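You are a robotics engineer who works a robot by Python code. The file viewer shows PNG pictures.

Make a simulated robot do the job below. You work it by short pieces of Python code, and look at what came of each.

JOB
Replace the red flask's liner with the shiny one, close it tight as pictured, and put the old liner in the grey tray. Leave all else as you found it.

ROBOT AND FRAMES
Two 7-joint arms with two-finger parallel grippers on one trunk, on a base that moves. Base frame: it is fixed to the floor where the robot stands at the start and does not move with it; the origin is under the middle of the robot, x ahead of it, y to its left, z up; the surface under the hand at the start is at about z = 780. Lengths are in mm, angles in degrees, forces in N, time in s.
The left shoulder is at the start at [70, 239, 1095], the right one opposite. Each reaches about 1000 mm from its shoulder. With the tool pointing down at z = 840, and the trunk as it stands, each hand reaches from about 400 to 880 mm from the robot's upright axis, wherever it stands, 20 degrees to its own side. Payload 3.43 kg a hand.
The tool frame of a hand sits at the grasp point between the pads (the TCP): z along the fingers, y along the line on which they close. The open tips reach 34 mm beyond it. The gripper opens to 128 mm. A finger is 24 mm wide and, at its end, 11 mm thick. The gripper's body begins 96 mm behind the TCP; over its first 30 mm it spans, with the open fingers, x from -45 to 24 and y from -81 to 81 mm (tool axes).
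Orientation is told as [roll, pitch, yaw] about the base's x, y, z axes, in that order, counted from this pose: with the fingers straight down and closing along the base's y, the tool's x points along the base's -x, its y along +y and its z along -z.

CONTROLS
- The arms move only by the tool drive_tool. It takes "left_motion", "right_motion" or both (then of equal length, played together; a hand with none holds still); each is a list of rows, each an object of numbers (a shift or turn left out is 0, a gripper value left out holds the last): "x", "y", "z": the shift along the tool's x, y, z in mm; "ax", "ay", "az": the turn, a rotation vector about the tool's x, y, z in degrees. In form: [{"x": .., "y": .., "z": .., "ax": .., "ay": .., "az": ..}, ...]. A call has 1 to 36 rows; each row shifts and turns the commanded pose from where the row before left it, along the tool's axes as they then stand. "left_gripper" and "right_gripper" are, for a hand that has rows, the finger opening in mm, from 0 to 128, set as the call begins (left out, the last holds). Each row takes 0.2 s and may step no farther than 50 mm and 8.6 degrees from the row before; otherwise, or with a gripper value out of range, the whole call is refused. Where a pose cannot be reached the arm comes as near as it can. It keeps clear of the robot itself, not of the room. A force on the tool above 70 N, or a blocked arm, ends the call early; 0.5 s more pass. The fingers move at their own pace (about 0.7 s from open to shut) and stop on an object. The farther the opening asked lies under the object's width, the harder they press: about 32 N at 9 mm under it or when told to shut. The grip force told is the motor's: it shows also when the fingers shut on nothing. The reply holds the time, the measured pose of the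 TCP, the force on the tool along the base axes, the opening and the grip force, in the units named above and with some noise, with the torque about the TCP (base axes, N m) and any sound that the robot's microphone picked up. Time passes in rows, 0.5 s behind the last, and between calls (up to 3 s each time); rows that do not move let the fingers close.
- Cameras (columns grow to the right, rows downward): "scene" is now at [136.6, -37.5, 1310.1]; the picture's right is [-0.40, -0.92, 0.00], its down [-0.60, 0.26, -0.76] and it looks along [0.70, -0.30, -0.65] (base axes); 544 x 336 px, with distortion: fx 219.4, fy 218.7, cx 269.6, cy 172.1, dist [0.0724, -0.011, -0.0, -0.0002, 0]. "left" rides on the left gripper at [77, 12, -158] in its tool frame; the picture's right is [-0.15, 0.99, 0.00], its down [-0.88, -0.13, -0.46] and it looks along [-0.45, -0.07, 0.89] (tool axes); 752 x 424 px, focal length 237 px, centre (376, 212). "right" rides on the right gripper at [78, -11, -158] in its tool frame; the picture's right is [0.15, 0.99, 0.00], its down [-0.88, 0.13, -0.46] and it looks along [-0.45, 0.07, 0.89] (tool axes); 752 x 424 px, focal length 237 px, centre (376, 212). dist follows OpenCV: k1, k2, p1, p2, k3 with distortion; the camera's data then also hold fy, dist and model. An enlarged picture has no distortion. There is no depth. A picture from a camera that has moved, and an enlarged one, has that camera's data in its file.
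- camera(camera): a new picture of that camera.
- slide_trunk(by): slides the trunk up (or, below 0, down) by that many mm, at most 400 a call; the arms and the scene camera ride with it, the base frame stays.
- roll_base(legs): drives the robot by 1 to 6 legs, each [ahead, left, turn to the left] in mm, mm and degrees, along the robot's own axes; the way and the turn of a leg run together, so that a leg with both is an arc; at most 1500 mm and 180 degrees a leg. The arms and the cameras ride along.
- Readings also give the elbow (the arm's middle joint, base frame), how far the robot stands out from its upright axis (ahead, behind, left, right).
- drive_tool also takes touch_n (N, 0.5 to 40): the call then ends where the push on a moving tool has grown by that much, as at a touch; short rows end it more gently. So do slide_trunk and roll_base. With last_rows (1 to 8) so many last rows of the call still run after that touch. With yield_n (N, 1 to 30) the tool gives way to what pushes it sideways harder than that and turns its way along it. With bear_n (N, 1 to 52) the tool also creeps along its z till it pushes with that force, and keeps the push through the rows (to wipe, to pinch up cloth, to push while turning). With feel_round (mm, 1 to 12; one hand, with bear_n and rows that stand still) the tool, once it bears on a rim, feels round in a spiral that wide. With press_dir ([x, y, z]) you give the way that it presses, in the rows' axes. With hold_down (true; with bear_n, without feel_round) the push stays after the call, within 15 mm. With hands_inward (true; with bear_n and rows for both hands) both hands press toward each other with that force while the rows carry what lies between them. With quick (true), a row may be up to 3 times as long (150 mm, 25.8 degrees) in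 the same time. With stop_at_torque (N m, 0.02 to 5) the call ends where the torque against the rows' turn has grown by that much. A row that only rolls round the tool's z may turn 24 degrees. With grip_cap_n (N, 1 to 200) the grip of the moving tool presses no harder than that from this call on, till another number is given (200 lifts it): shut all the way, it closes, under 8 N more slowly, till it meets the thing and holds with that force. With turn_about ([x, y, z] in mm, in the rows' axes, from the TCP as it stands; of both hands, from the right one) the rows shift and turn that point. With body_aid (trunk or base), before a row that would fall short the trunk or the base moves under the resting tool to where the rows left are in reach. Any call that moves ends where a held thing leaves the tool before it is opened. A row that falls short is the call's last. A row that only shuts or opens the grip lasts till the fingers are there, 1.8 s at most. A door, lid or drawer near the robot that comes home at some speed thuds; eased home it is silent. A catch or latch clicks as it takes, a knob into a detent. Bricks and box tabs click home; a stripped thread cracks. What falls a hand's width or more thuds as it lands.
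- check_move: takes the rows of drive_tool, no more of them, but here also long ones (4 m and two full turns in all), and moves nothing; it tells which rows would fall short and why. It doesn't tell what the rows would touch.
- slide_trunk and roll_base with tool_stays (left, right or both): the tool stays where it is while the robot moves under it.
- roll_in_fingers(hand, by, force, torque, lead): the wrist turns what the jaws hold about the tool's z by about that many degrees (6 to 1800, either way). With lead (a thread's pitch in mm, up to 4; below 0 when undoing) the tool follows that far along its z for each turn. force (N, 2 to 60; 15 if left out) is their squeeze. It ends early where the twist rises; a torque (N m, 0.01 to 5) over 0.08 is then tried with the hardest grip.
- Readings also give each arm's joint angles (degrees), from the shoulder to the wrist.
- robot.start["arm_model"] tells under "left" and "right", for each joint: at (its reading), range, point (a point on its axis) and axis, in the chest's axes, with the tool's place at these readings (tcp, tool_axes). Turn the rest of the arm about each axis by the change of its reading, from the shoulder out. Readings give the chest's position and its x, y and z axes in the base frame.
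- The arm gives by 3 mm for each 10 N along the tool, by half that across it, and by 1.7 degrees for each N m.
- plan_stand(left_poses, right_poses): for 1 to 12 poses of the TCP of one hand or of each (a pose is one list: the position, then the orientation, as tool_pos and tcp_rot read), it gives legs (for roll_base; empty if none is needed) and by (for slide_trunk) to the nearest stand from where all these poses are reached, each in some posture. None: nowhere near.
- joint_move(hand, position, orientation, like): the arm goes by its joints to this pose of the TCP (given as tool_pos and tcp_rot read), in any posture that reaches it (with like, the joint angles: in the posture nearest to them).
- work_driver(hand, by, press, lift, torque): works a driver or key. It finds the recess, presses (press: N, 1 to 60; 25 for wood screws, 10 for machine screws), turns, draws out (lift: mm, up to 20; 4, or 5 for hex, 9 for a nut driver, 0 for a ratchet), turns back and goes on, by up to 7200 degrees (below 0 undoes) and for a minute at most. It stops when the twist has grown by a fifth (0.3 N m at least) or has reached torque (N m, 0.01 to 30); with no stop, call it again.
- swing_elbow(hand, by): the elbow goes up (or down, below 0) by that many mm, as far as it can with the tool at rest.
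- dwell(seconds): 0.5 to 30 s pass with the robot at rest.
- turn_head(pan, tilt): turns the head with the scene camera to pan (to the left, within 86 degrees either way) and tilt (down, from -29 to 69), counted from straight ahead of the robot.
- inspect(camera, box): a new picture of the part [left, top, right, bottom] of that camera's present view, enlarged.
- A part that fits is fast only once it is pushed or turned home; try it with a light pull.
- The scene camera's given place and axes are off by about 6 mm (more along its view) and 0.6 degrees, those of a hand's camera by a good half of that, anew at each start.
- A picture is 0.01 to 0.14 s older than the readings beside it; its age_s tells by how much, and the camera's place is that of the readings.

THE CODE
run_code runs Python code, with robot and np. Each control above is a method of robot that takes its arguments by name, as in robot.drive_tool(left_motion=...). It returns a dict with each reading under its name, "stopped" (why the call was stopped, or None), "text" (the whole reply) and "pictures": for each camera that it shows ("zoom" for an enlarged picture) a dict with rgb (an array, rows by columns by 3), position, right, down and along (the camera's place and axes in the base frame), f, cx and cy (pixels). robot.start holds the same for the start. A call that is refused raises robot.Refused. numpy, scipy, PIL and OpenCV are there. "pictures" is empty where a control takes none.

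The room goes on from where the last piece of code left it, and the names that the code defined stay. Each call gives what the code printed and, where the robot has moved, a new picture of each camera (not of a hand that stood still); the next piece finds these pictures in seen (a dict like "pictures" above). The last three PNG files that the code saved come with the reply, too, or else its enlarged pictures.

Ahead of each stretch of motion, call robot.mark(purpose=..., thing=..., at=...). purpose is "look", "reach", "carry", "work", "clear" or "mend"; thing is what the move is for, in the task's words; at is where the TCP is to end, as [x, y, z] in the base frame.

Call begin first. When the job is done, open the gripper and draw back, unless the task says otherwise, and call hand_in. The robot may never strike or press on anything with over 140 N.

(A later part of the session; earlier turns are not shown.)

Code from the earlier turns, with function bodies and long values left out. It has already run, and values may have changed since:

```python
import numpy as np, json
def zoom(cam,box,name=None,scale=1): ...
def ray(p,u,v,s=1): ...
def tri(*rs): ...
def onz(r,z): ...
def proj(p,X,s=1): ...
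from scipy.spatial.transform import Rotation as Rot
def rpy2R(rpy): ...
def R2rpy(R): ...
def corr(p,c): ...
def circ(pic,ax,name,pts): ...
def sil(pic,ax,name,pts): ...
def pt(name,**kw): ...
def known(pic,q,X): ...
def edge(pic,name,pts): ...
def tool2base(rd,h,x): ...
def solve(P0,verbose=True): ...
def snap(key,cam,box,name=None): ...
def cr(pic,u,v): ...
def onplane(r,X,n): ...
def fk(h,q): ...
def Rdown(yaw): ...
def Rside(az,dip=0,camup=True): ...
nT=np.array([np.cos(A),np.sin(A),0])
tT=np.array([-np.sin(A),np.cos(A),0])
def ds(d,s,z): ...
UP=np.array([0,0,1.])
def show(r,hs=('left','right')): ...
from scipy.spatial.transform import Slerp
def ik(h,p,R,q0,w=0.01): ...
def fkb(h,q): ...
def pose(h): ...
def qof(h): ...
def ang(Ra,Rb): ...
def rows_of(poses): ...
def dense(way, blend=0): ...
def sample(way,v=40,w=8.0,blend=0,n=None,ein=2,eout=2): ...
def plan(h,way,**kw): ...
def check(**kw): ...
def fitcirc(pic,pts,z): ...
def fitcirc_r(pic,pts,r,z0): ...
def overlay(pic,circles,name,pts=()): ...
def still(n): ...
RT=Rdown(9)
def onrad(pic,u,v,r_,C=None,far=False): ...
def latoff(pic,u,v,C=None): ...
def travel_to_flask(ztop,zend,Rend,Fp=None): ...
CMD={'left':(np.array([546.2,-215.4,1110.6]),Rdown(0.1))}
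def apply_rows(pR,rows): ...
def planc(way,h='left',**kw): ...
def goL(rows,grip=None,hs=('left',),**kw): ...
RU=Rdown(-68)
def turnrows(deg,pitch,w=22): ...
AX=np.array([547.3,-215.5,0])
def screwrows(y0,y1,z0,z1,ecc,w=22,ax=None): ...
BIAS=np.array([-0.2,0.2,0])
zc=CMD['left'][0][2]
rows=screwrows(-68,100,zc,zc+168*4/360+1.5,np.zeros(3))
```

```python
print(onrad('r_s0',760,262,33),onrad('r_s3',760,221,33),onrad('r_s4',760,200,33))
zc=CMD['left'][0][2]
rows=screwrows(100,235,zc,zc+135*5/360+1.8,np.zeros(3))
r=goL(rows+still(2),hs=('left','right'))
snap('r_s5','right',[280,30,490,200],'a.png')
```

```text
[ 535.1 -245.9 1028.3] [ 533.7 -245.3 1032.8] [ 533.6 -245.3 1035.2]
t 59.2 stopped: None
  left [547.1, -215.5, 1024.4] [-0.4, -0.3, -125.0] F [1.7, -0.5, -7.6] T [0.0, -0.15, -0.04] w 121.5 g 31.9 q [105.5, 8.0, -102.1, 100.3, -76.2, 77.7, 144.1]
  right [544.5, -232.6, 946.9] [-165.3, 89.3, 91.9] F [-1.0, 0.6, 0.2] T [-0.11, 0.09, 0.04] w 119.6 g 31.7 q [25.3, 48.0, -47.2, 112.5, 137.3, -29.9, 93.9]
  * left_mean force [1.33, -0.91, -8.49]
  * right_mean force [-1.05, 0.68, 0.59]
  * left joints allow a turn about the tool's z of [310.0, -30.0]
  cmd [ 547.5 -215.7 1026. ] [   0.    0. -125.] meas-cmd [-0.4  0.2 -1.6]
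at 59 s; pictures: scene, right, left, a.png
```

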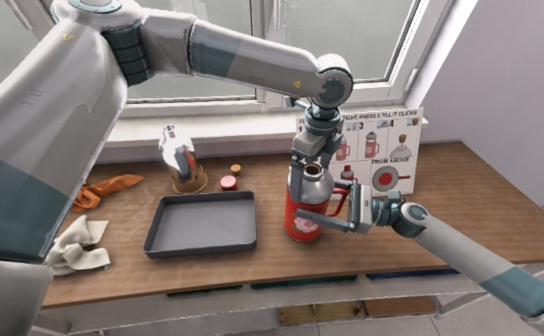

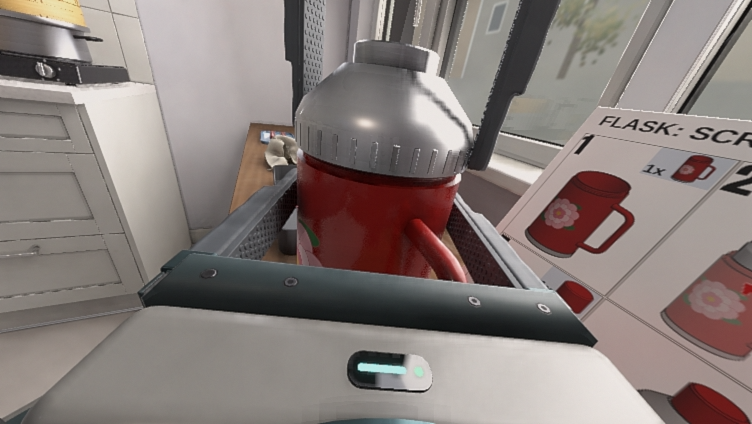

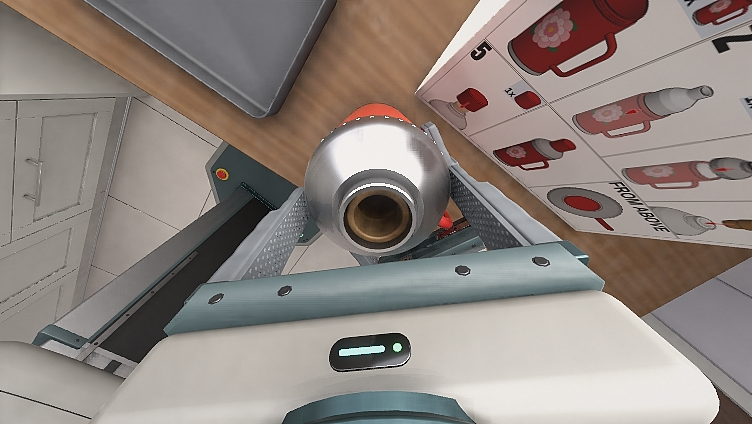

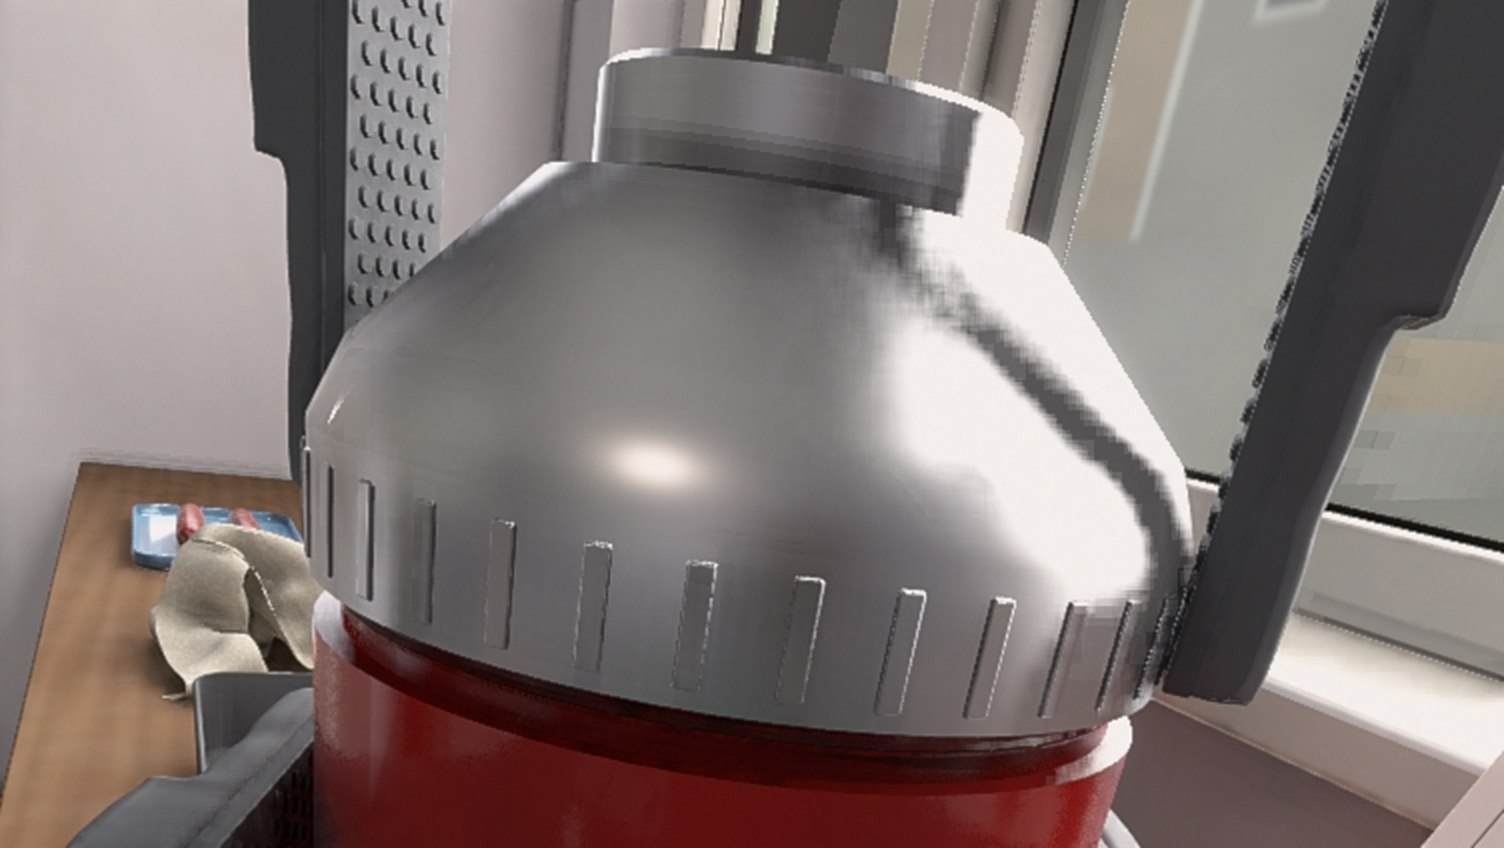

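```python
r=goL([dict(z=1.8)],128)
zc=CMD['left'][0][2]
r=goL(screwrows(235,-68,zc,zc,np.zeros(3),w=23))
print(pose('left')[0]-AX)
r=goL(still(2),100)
shGrip3=pose('left');zc=CMD['left'][0][2]
r=goL(screwrows(-68,70,zc,zc+138*5/360+2.2,np.zeros(3))+still(2),hs=('left','right'))
snap('r_s6','right',[280,30,490,200],'a.png')
```

```text
t 60.2 stopped: None
  left [547.5, -216.6, 1026.3] [-0.3, -0.3, -125.1] F [-1.0, -0.3, 0.0] T [0.01, 0.01, -0.01] w 127.8 g 0.0 q [105.6, 8.0, -102.0, 100.1, -76.0, 77.9, 144.0]
  * left joints allow a turn about the tool's z of [310.0, -30.0]
  cmd [ 547.5 -215.7 1024.2] [   0.    0. -125.] meas-cmd [-0.  -0.9  2.1]
t 63.7 stopped: None
  left [547.5, -216.4, 1026.4] [0.1, 0.4, -68.0] F [-1.3, -0.2, -0.2] T [-0.03, -0.04, -0.02] w 127.8 g 0.1 q [93.3, 8.9, -87.2, 100.4, -86.3, 92.9, -156.2]
  * left joints allow a turn about the tool's z of [10.0, -330.0]
  cmd [ 547.5 -215.7 1024.2] [  0.   0. -68.] meas-cmd [-0.  -0.7  2.2]
[ 2.0000e-01 -9.0000e-01  1.0264e+03]
t 64.5 stopped: None
  left [547.7, -216.4, 1026.1] [0.1, 0.4, -68.0] F [-0.2, -0.4, -0.3] T [0.2, -0.17, -0.02] w 121.4 g 31.9 q [93.3, 8.9, -87.3, 100.3, -86.3, 92.9, -156.2]
  * left_mean force [0.34, 0.3, -0.14]
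  * right_mean force [1.08, -0.14, 0.58]
  * left joints allow a turn about the tool's z of [10.0, -330.0]
  cmd [ 547.5 -215.7 1024.2] [  0.   0. -68.] meas-cmd [ 0.2 -0.7  1.9]
t 66.6 stopped: None
  left [547.3, -216.3, 1029.9] [0.5, -0.2, 70.2] F [1.2, 0.2, -1.4] T [0.0, 0.01, -0.01] w 121.4 g 32.3 q [98.4, 8.9, -92.4, 100.0, -81.9, 87.8, -19.0]
  right [544.3, -232.3, 946.6] [-164.3, 89.3, 92.9] F [-0.6, 1.8, 0.2] T [0.12, -0.19, 0.08] w 119.6 g 32.3 q [25.4, 48.1, -47.2, 112.6, 137.2, -29.6, 94.2]
  * left_mean force [0.58, -1.17, -1.6]
  * right_mean force [-0.57, 0.98, -0.08]
  * left joints allow a turn about the tool's z of [150.0, -230.0]
  cmd [ 547.5 -215.7 1028.4] [ 0.  0. 70.] meas-cmd [-0.2 -0.6  1.5]
at 67 s; pictures: scene, left, a.png
```

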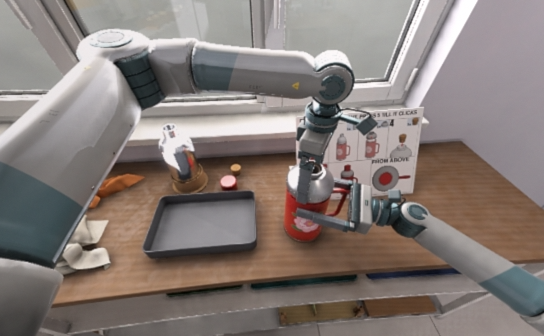

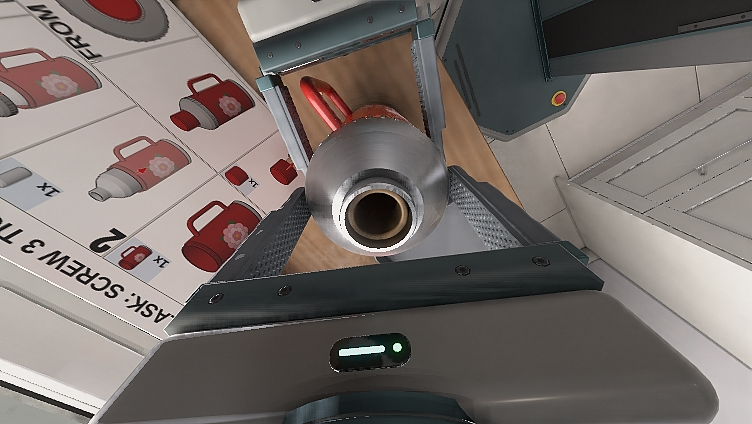

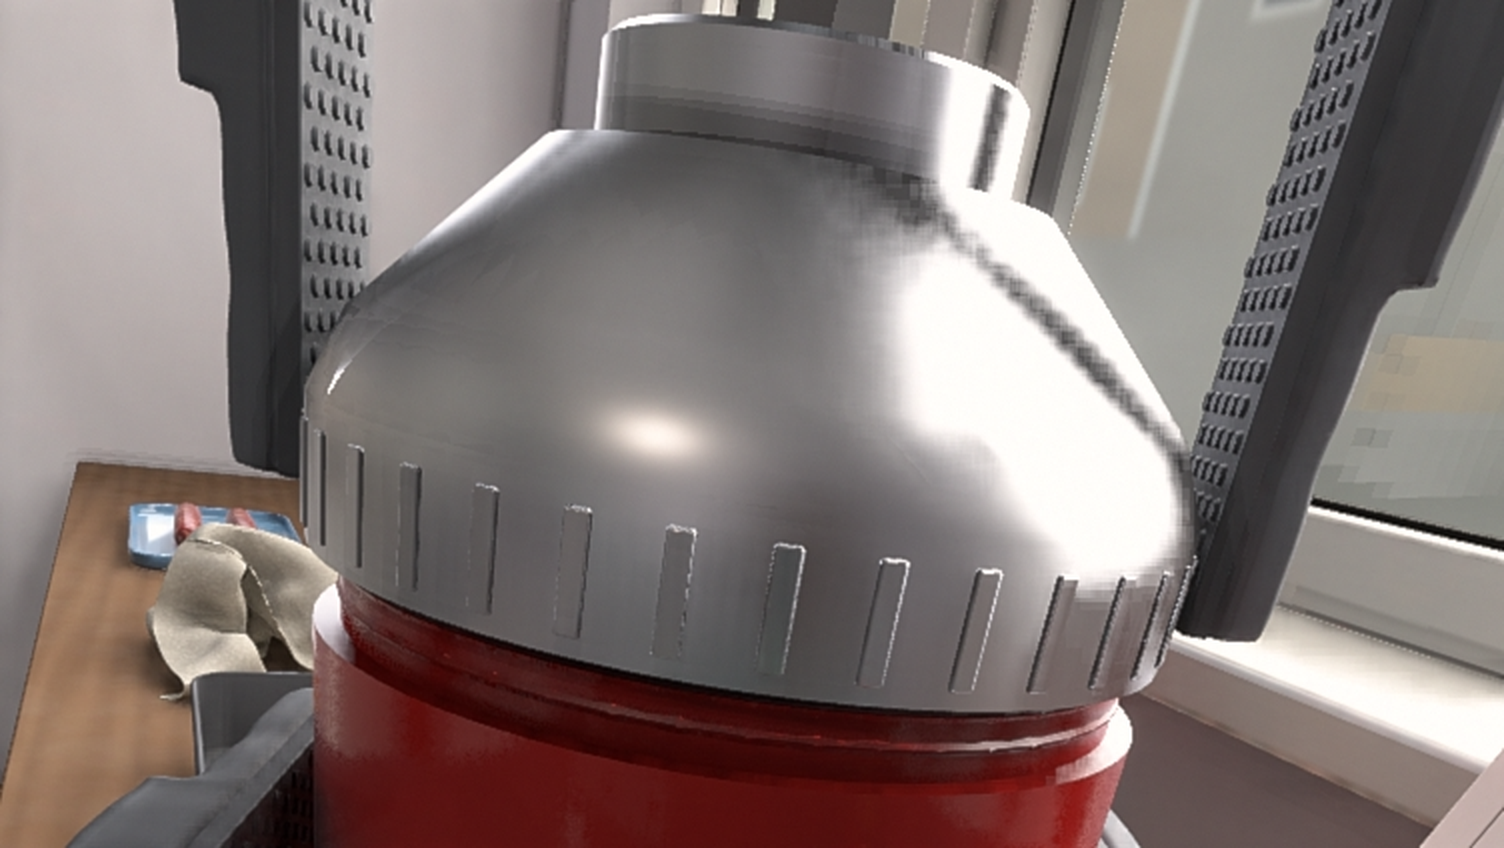

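```python
shFree=pose('left');shSpot=ds(725,-195,0)
robot.mark(purpose='carry',thing='flask shoulder',at=(shSpot+UP*815).round(1).tolist())
r=goL([dict(z=-a) for a in (3,5,6)])
if abs(r['left_ft_force'][2])<5:
    p,R=CMD['left']
    way=[(np.r_[p[:2],1120],R),(ds(630,-205,1112),Rdown(35)),(shSpot+UP*985,RT),(shSpot+UP*823,RT)]
    rows=planc(way,v=42,blend=28,eout=3,ein=1);print(len(rows));check(left_motion=rows)
    for pp,RR in sample([CMD['left']]+way,v=42,blend=28,eout=3,ein=1): print(round(pp@nT),round(pp@tT),round(pp[2]),round(R2rpy(RR)[2]),end=' | ')
    r=goL(rows)
    r=goL([dict(z=2.0)]*8,touch_n=3)
    snap('r_o1','right',[280,30,490,200],'a.png')
    snap('s_o1','scene',[270,145,350,225],'b.png')
```

```text
t 67.7 stopped: None
  left [548.4, -215.0, 1044.2] [0.3, -0.1, 70.0] F [0.2, 0.2, -1.6] T [-0.03, 0.02, 0.04] w 121.4 g 31.7 q [99.4, 8.9, -91.4, 99.7, -80.7, 88.6, -19.3]
  * left joints allow a turn about the tool's z of [150.0, -230.0]
  cmd [ 547.5 -215.7 1042.4] [ 0.  0. 70.] meas-cmd [0.9 0.7 1.8]
16
every row is in reach
506 -301 1042 70 | 506 -301 1062 70 | 507 -300 1103 70 | 531 -282 1118 63 | 558 -261 1117 55 | 585 -240 1115 48 | 612 -219 1113 40 | 640 -205 1098 32 | 664 -201 1066 26 | 688 -199 1034 19 | 712 -196 1002 13 | 725 -195 964 9 | 725 -195 924 9 | 725 -195 883 9 | 725 -195 853 9 | 725 -195 833 9 | 725 -195 823 9 | t 71.3 stopped: None
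  left [743.8, -74.8, 823.2] [0.4, 0.1, 9.3] F [0.0, -0.4, -0.1] T [-0.02, 0.03, -0.01] w 121.4 g 32.0 q [78.6, 14.1, -94.0, 63.9, -97.3, 79.2, -119.7]
  * left joints allow a turn about the tool's z of [50.0, -290.0]
  cmd [746.9 -76.1 823. ] [0. 0. 9.] meas-cmd [-3.1  1.3  0.2]
t 72.9 stopped: stopped in row 5 (left hand): the force on the tool changed by as much as was asked; the commanded pose now lies on the row's line, as far along as the tool got
  left [744.8, -75.3, 818.2] [0.1, 0.1, 9.1] F [0.2, -0.7, 0.4] T [0.05, 0.03, 0.0] w 121.4 g 32.2 q [78.2, 13.9, -94.0, 63.2, -97.4, 78.7, -120.2]
  * left joints allow a turn about the tool's z of [50.0, -300.0]
  * stopped in row 5 (left hand) the force on the tool changed by as much as was asked; the commanded pose now lies on the row's line, as far along as the tool got
  cmd [746.9 -76.1 818.2] [0. 0. 9.] meas-cmd [-2.1  0.8 -0. ]
at 73 s; pictures: scene, left, a.png, b.png
```

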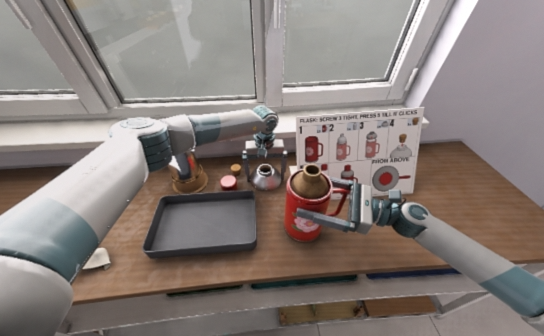

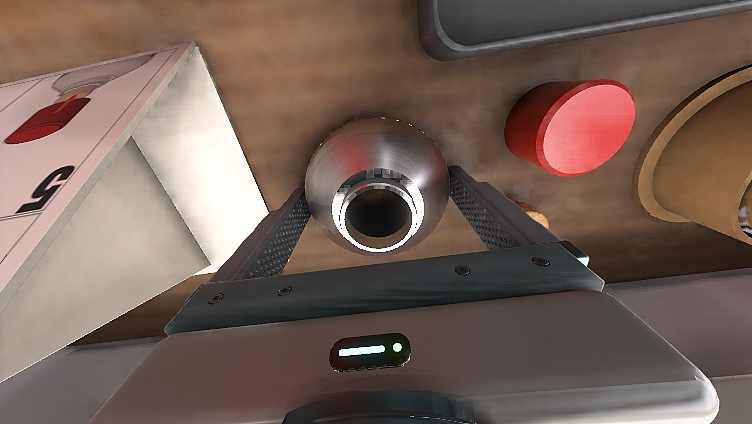

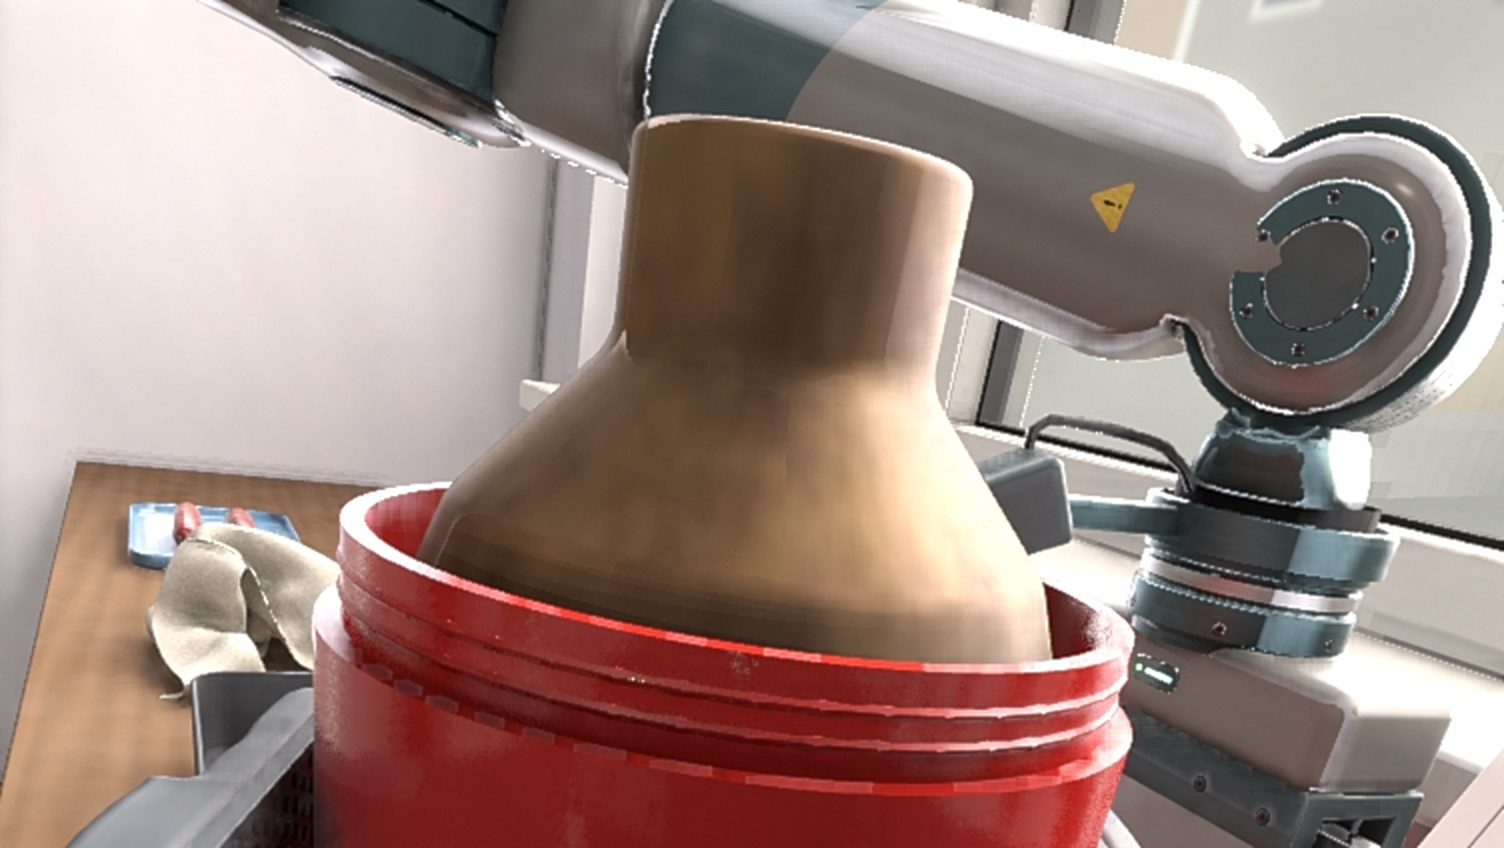

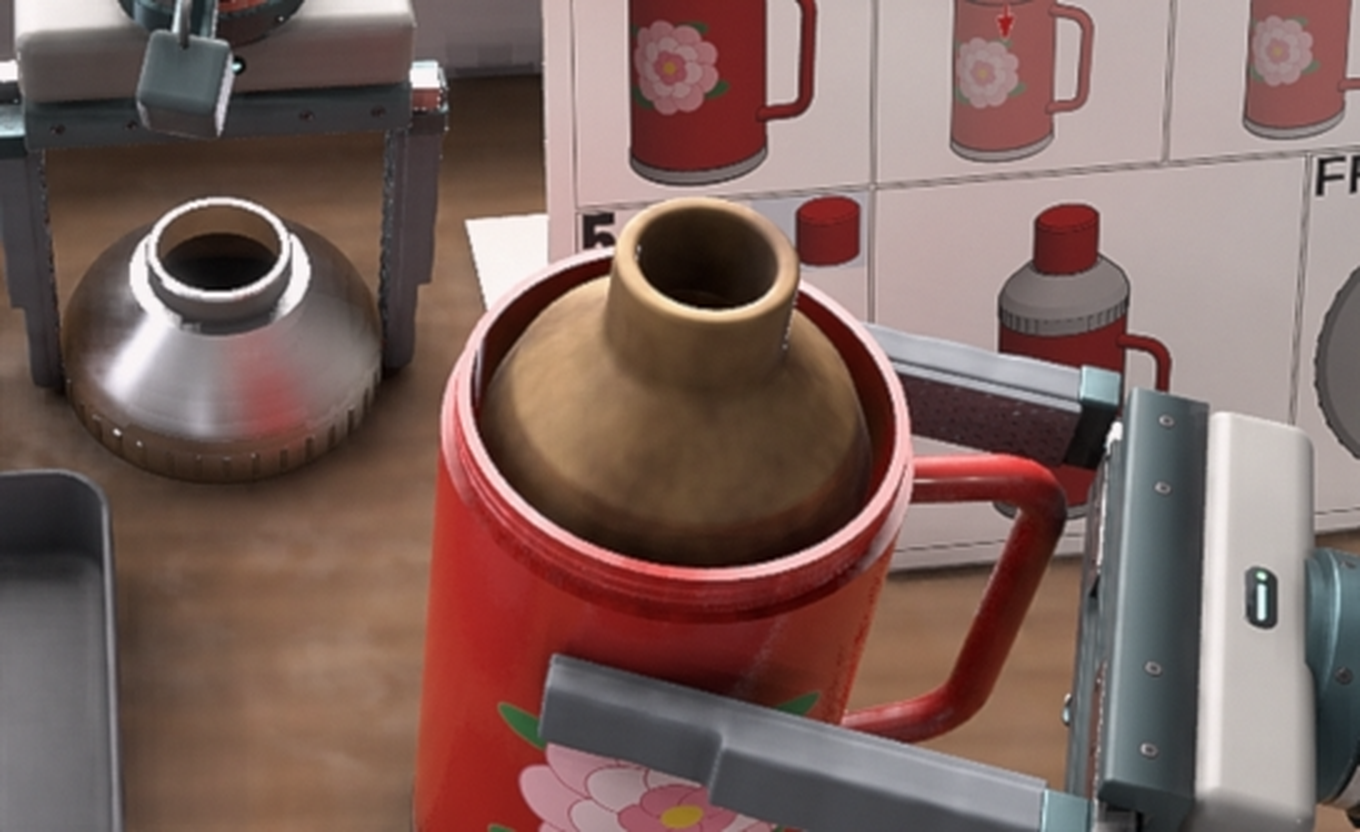

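```python
shSet=pose('left');shSetCmd=CMD['left']
print('neck lat',latoff('r_o1',629,160),latoff('r_o1',968,220),latoff('r_o1',619,300),latoff('r_o1',938,360))
print('lip',onrad('r_o1',810,126,21.5),'neck0',onrad('r_o1',780,380,22),'rim',onrad('r_o1',720,652,56.5),'rim lat',latoff('r_o1',339,520),latoff('r_o1',1134,640))
print(fitcirc('s_o1',[(613,255),(705,197),(801,265),(710,322)],1041),fitcirc('s_o1',[(452,400),(690,581),(907,410),(540,533),(830,535)],994))
def simulate(poses,q=None,every=2):
    q=qof('left') if q is None else q
    for i,(p,R) in enumerate(poses):
        q,e,el=ik('left',p,R,q)
        if i%every==0 or i==len(poses)-1:
            w=p-R[:,2]*236;print(i,'tcp',p.round(0),'wrist',w.round(0),'el',el.round(0),'q',q.round(0),'e',round(e,1))
    return q
AZ=-95;DIP=6
RS=Rside(AZ,DIP,True);pS=AX+UP*1030.5-RS[:,2]*14;pSpre=pS-RS[:,2]*75+UP*5
p,R=CMD['left'];p0=np.r_[p[:2],0]
Rm=Slerp([0,1],Rot.from_matrix([R,RS]))([0.6])[0].as_matrix()
way1=[(p0+UP*915,R),(ds(600,-150,1050),Rm),(pSpre,RS)]
ps=sample([CMD['left']]+way1,v=42,w=8.3,blend=30,eout=2)
q=simulate(ps)
def Rtilt(th,az): return Rside(az,DIP+th,True)
way2=[(pSpre,RS),(pS,RS),(pS+UP*220,RS),(ds(534,-140,1230),Rtilt(10,-85)),(ds(534,-45,1000),Rtilt(45,-81)),(ds(534,-90,848),Rtilt(90,-81))]
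q=simulate(sample(way2,v=45,w=8.3,blend=20),q)
rows=planc(way1,v=42,w=8.3,blend=30,eout=2)
check(left_motion=rows+rows_of(way2))
```

```text
neck lat -22.8 21.3 -22.3 21.3
lip [ 540.9 -235.8 1043.3] neck0 [ 541.8 -236.6 1017.4] rim [ 530.2 -269.1  992.2] rim lat -57.2 55.7
(array([ 549.4, -216.6,   21.7]), np.float64(0.52)) (array([ 547.1, -214.6,   56.8]), np.float64(2.27))
0 tcp [747. -76. 818.] wrist [ 747.  -76. 1054.] el [ 508.  153. 1125.] q [  78.   13.  -94.   61.  -97.   79. -122.] e 0.0
2 tcp [747. -76. 858.] wrist [ 747.  -76. 1094.] el [ 511.  160. 1146.] q [  81.   14.  -93.   64.  -96.   82. -120.] e 0.0
4 tcp [733. -73. 929.] wrist [ 748.  -55. 1164.] el [ 510.  184. 1178.] q [  85.   17.  -89.   68.  -89.   87. -117.] e 0.0
6 tcp [701. -68. 962.] wrist [ 746.   -7. 1186.] el [ 499.  223. 1175.] q [  84.   23.  -83.   71.  -79.   88. -109.] e 0.0
8 tcp [670. -62. 994.] wrist [ 735.   43. 1196.] el [ 482.  265. 1166.] q [  82.   28.  -78.   76.  -69.   87. -101.] e 0.0
10 tcp [ 639.  -56. 1027.] wrist [ 713.   90. 1197.] el [ 458.  307. 1153.] q [ 79.  35. -74.  83. -59.  83. -92.] e 0.0
12 tcp [ 611.  -61. 1048.] wrist [ 683.  121. 1179.] el [ 431.  341. 1131.] q [ 74.  40. -70.  90. -51.  75. -84.] e 0.0
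14 tcp [ 588.  -87. 1048.] wrist [ 647.  124. 1137.] el [ 407.  358. 1098.] q [ 67.  43. -68.  97. -46.  63. -78.] e 0.0
16 tcp [ 566. -114. 1046.] wrist [ 602.  115. 1092.] el [ 380.  369. 1062.] q [ 60.  45. -66. 105. -42.  48. -74.] e 0.0
18 tcp [ 555. -127. 1045.] wrist [ 575.  106. 1069.] el [ 367.  372. 1043.] q [ 55.  45. -65. 109. -40.  40. -72.] e 0.0
0 tcp [ 555. -127. 1045.] wrist [ 575.  106. 1069.] el [ 367.  372. 1043.] q [ 55.  45. -65. 109. -40.  40. -72.] e 0.0
2 tcp [ 551. -170. 1037.] wrist [ 572.   64. 1062.] el [ 387.  346. 1036.] q [ 57.  41. -68. 109. -44.  35. -70.] e 0.0
4 tcp [ 549. -202. 1096.] wrist [ 569.   32. 1121.] el [ 419.  332. 1077.] q [ 65.  39. -72. 112. -46.  30. -60.] e 0.0
6 tcp [ 549. -202. 1183.] wrist [ 569.   32. 1208.] el [ 436.  335. 1138.] q [ 76.  39. -72. 114. -45.  30. -51.] e 0.0
8 tcp [ 549. -175. 1248.] wrist [ 562.   59. 1280.] el [ 428.  357. 1192.] q [ 84.  43. -72. 115. -43.  31. -43.] e 0.0
10 tcp [ 549.  -89. 1235.] wrist [ 539.  141. 1291.] el [ 367.  420. 1207.] q [ 86.  55. -73. 118. -44.  36. -41.] e 0.0
12 tcp [ 546.  -32. 1180.] wrist [ 525.  183. 1275.] el [ 326.  450. 1213.] q [ 88.  61. -77. 120. -50.  42. -39.] e 0.0
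14 tcp [5.41e+02 1.00e+00 1.10e+03] wrist [ 517.  191. 1238.] el [ 313.  459. 1211.] q [ 88.  64. -84. 122. -60.  46. -35.] e 0.0
16 tcp [ 536.   34. 1019.] wrist [ 512.  189. 1195.] el [ 310.  460. 1205.] q [ 87.  64. -90. 123. -73.  51. -30.] e 0.0
18 tcp [536.  29. 956.] wrist [ 520.  131. 1168.] el [ 359.  426. 1206.] q [ 89.  56. -97. 123. -87.  59. -16.] e 0.0
20 tcp [539.  13. 902.] wrist [ 533.   53. 1135.] el [ 422.  365. 1204.] q [  89.   44. -103.  120.  -96.   69.   -5.] e 0.0
22 tcp [541.  -0. 857.] wrist [ 543.  -14. 1093.] el [ 467.  300. 1193.] q [  88.   34. -108.  114.  -99.   77.    1.] e 0.0
23 tcp [542.  -3. 848.] wrist [ 545.  -27. 1083.] el [ 474.  285. 1190.] q [  88.   31. -109.  112.  -99.   78.    2.] e 0.0
every row is in reach
at 73 s; pictures: scene
```

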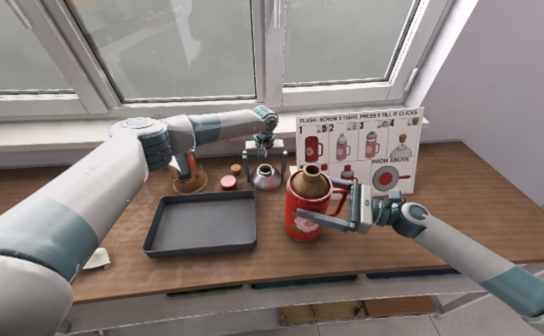

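```python
pS=AX+UP*1032.5-RS[:,2]*14;pSpre=pS-RS[:,2]*62
way1=[(p0+UP*920,R),(ds(600,-150,1050),Rm),(pSpre,RS)]
robot.mark(purpose='clear',thing='flask shoulder',at=(p0+UP*900).round(1).tolist())
r=goL(still(1),128)
robot.mark(purpose='reach',thing='old liner',at=pS.round(1).tolist())
r=goL(planc(way1,v=42,w=8.3,blend=30,eout=2))
snap('l_o2','left',[250,30,510,230],'a.png')
snap('r_o2','right',[280,0,490,170],'b.png')
```

```text
t 73.4 stopped: None
  left [744.9, -75.2, 818.1] [0.1, 0.2, 9.1] F [-0.1, -0.5, -0.6] T [0.0, 0.01, 0.02] w 128.1 g 0.1 q [78.2, 13.8, -94.0, 63.1, -97.4, 78.8, -120.2]
  * left_mean force [-0.06, -0.18, 0.36]
  * right_mean force [0.21, 0.38, 0.2]
  * left joints allow a turn about the tool's z of [50.0, -300.0]
  cmd [746.9 -76.1 818.2] [0. 0. 9.] meas-cmd [-2.   0.9 -0.1]
t 78.1 stopped: None
  left [551.8, -138.2, 1041.6] [0.7, 83.7, 85.7] F [-0.8, -0.1, 0.2] T [0.05, 0.03, -0.01] w 128.1 g 0.1 q [54.4, 44.0, -63.9, 109.7, -43.5, 39.1, -69.6]
  * left joints allow a turn about the tool's z of [120.0, -320.0]
  cmd [ 553.9 -140.2 1040.4] [ 0. 84. 85.] meas-cmd [-2.1  2.   1.2]
at 78 s; pictures: scene, left, a.png, b.png
```

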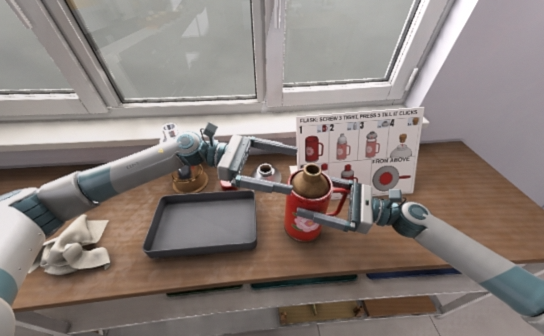

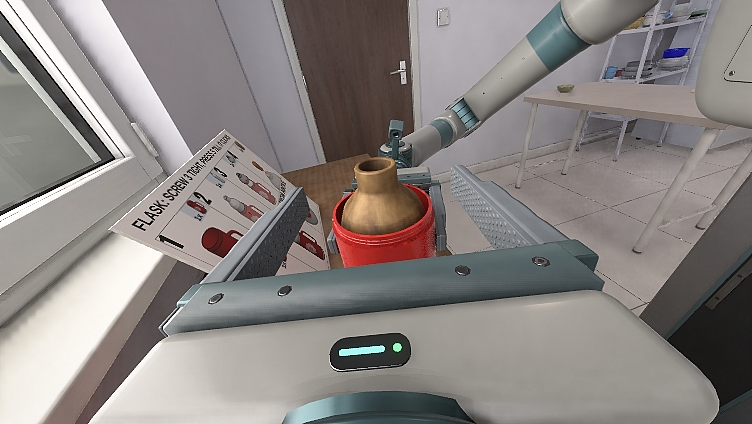

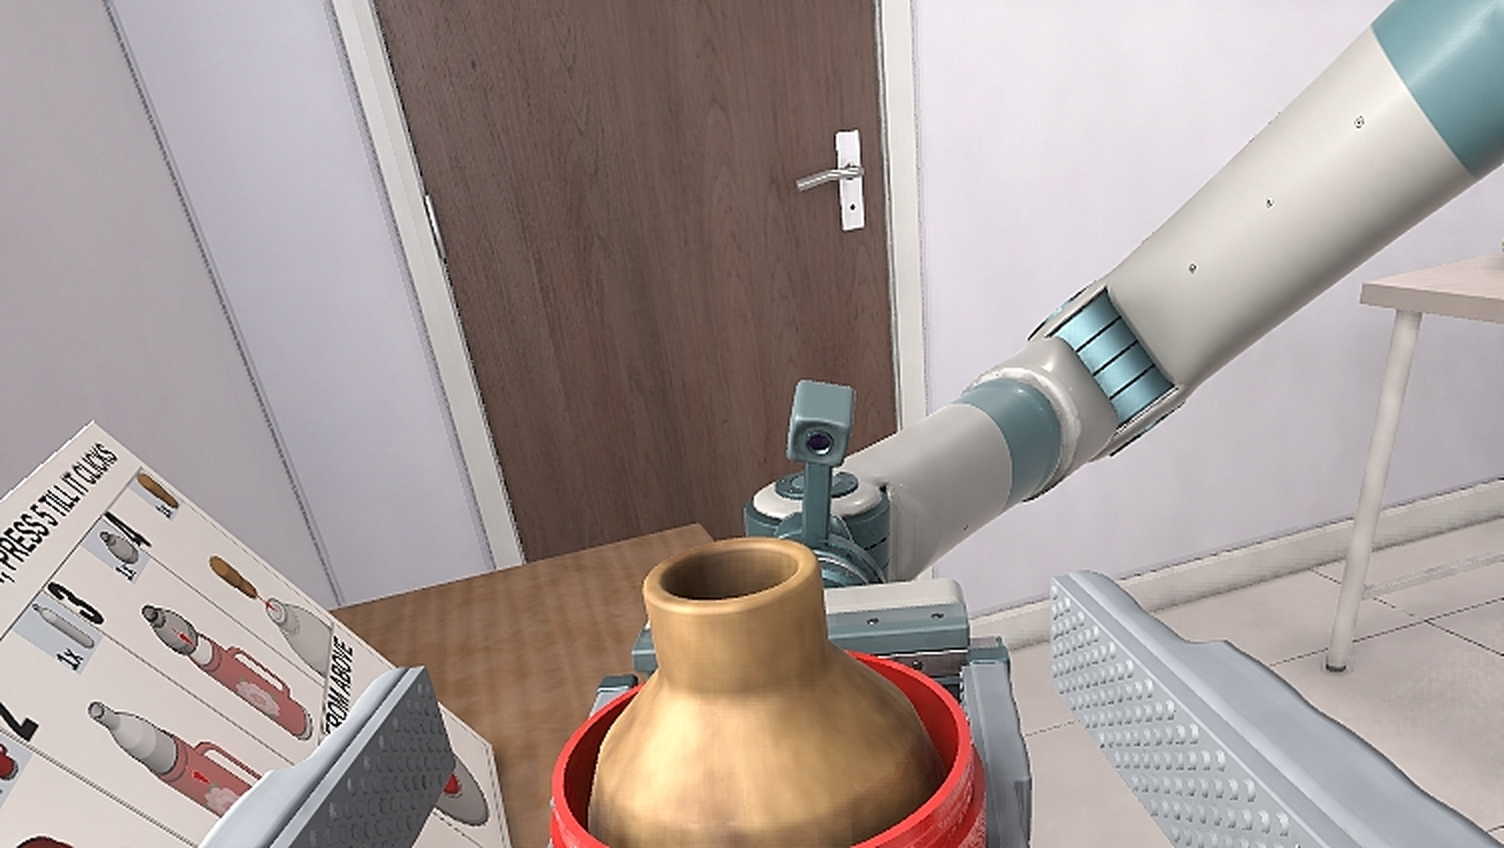

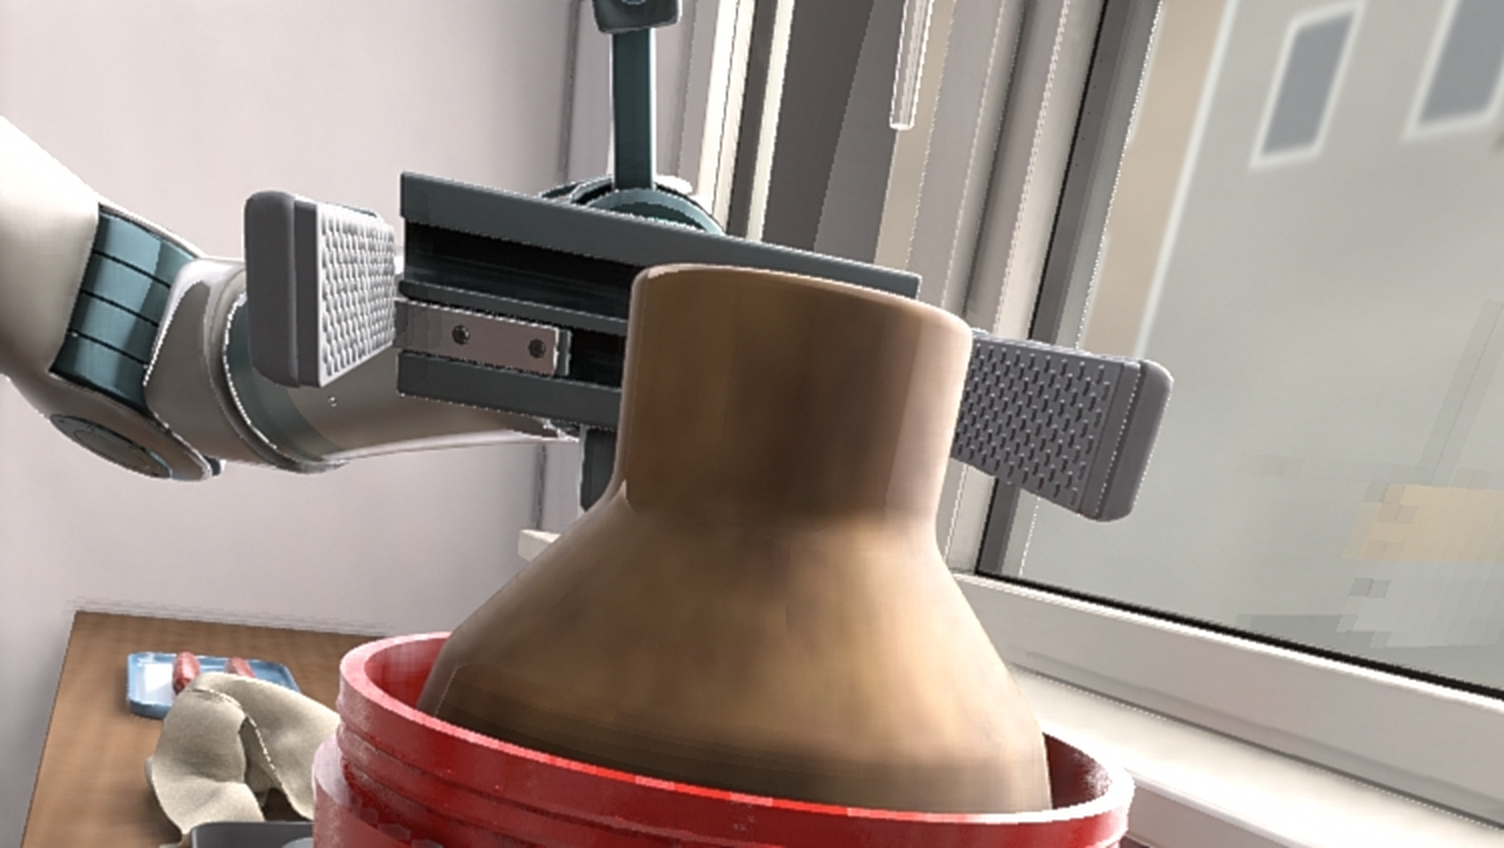

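```python
tgt=pS-np.array([-1.5,1.5,2.0])
r=goL(planc([(tgt,RS)],n=5,eout=2),64)
print('want',pS.round(1))
d=pS-pose('left')[0]
if abs(d[2])<2.5 and np.abs(r['left_ft_force']).max()<3:
    r=goL(still(2),20,hs=('left','right'))
snap('r_o3','right',[280,0,490,170],'b.png')
```

```text
t 79.5 stopped: None
  left [548.6, -203.7, 1031.1] [2.0, 83.8, 86.9] F [-0.6, 0.9, -0.1] T [-0.01, 0.0, -0.03] w 64.6 g 0.0 q [56.8, 37.3, -69.4, 109.0, -48.7, 32.5, -65.9]
  * left joints allow a turn about the tool's z of [120.0, -330.0]
  cmd [ 550.  -203.1 1032. ] [ 0. 84. 85.] meas-cmd [-1.4 -0.6 -0.9]
want [ 548.5 -201.6 1034. ]
at 80 s; pictures: scene, left, b.png
```

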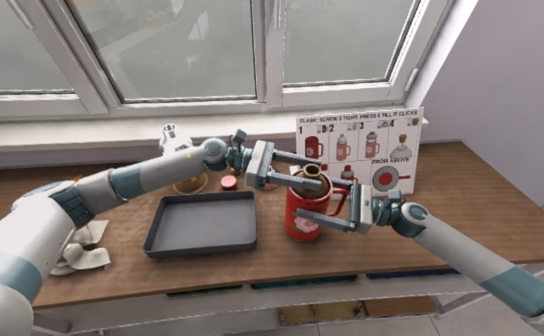

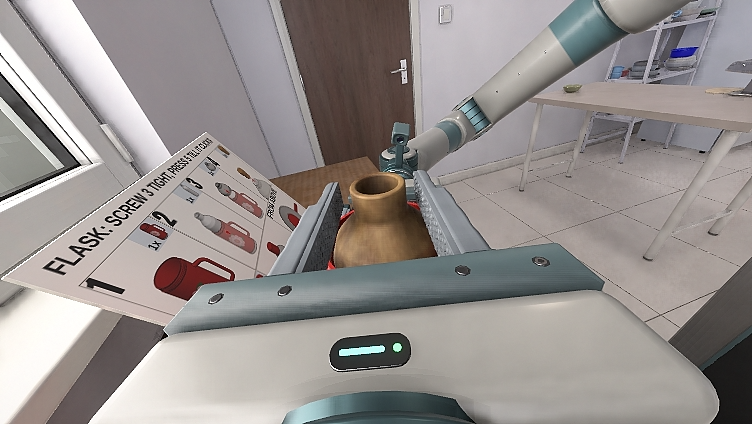

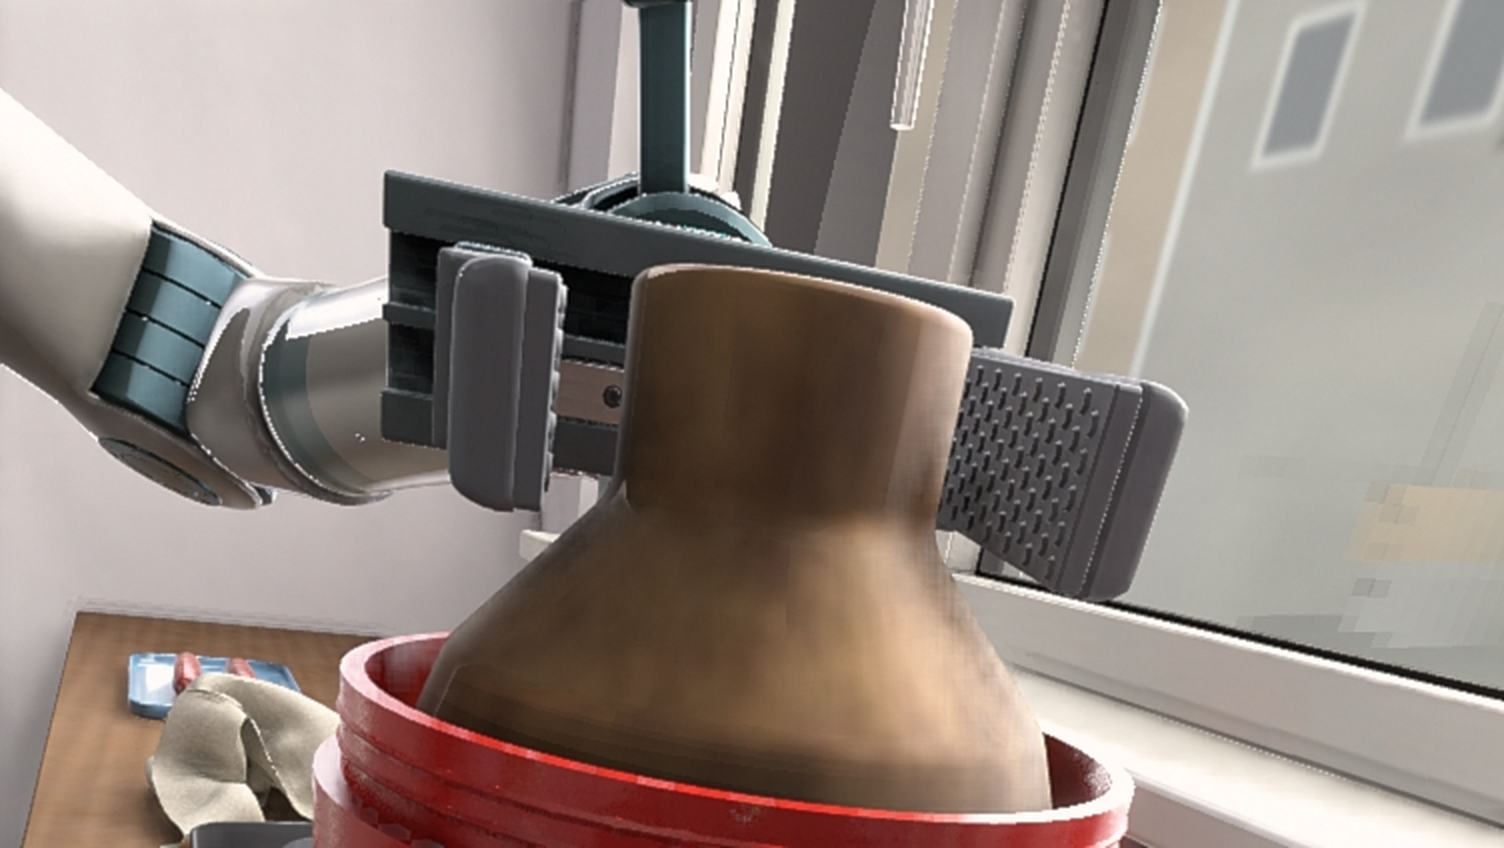

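```python
r=goL(planc([(CMD['left'][0]+UP*1.8,RS)],n=1)+still(2),20,hs=('left','right'))
oldGrip=pose('left');oldGripCmd=CMD['left']
robot.mark(purpose='carry',thing='old liner',at=ds(534,-90,848).round(1).tolist())
r=goL(planc([(CMD['left'][0]+UP*30,RS)],n=4)+still(2),hs=('left','right'))
```

```text
t 80.8 stopped: None
  left [550.5, -203.2, 1032.9] [2.7, 83.7, 87.6] F [-0.5, -0.1, 0.4] T [0.05, 0.03, -0.03] w 42.2 g 31.5 q [57.1, 37.4, -69.4, 109.1, -48.7, 32.5, -65.5]
  right [544.5, -232.2, 946.6] [-166.3, 89.4, 90.8] F [0.5, -0.7, 0.5] T [-0.07, -0.01, -0.01] w 119.6 g 32.2 q [25.3, 48.1, -47.1, 112.5, 137.3, -29.8, 94.0]
  * left_mean force [-0.18, -0.13, 0.28]
  * right_mean force [0.37, -0.07, -0.06]
  * left joints allow a turn about the tool's z of [120.0, -330.0]
  cmd [ 550.  -203.1 1033.8] [-0. 84. 85.] meas-cmd [ 0.5 -0.1 -0.9]
t 82.2 stopped: None
  left [549.9, -203.0, 1063.6] [2.9, 84.0, 87.9] F [0.0, -0.6, -3.7] T [0.08, 0.0, 0.04] w 42.2 g 32.0 q [60.1, 38.0, -69.2, 110.9, -48.7, 31.8, -61.8]
  right [544.5, -232.2, 946.6] [-165.9, 89.4, 91.5] F [0.3, -1.0, 0.5] T [0.16, -0.03, -0.03] w 119.6 g 32.0 q [25.3, 48.1, -47.1, 112.5, 137.3, -29.8, 94.0]
  * left_mean force [0.25, -0.01, -3.42]
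  * right_mean force [0.11, -0.26, 0.16]
  * left joints allow a turn about the tool's z of [130.0, -330.0]
  cmd [ 550.  -203.1 1063.8] [-0. 84. 85.] meas-cmd [-0.1  0.1 -0.2]
at 82 s; pictures: scene, left
```

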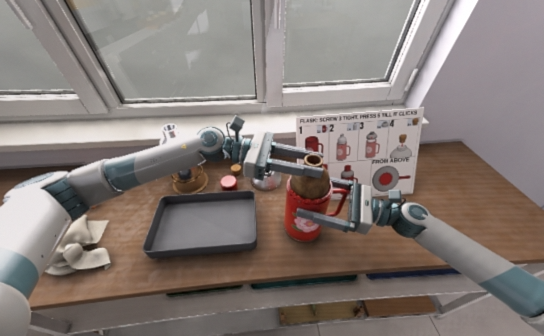

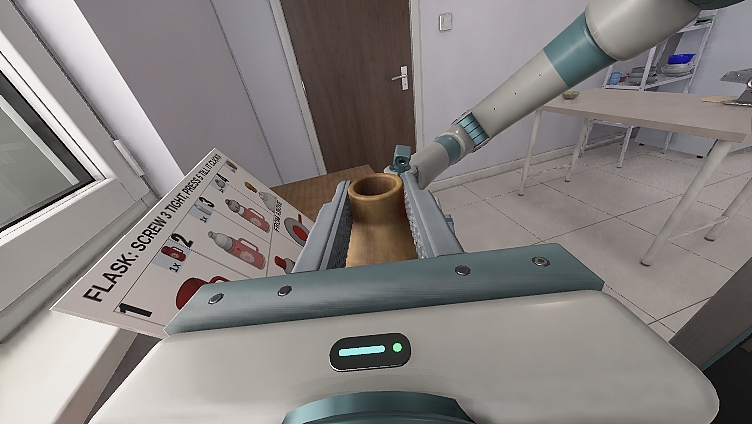

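```python
r=goL(planc([(oldGripCmd[0]+UP*226,RS)],v=35,ein=1,eout=2),hs=('left','right'))
snap('r_o4','right',[270,0,500,180],'a.png')
snap('s_o4','scene',[250,70,380,225],'b.png')
```

```text
t 84.3 stopped: None
  left [550.8, -202.0, 1261.2] [2.9, 84.0, 87.9] F [-0.2, -0.2, -4.3] T [0.02, -0.03, 0.02] w 42.2 g 31.6 q [83.2, 38.4, -68.8, 113.1, -45.2, 31.4, -40.8]
  right [544.4, -232.2, 946.6] [-167.0, 89.4, 90.2] F [0.1, -0.5, 0.0] T [0.06, 0.08, -0.01] w 119.6 g 31.5 q [25.5, 48.2, -47.2, 112.7, 137.3, -29.6, 94.2]
  * left joints allow a turn about the tool's z of [150.0, -310.0]
  cmd [ 550.  -203.1 1259.8] [-0. 84. 85.] meas-cmd [0.8 1.1 1.4]
at 84 s; pictures: scene, left, a.png, b.png
```

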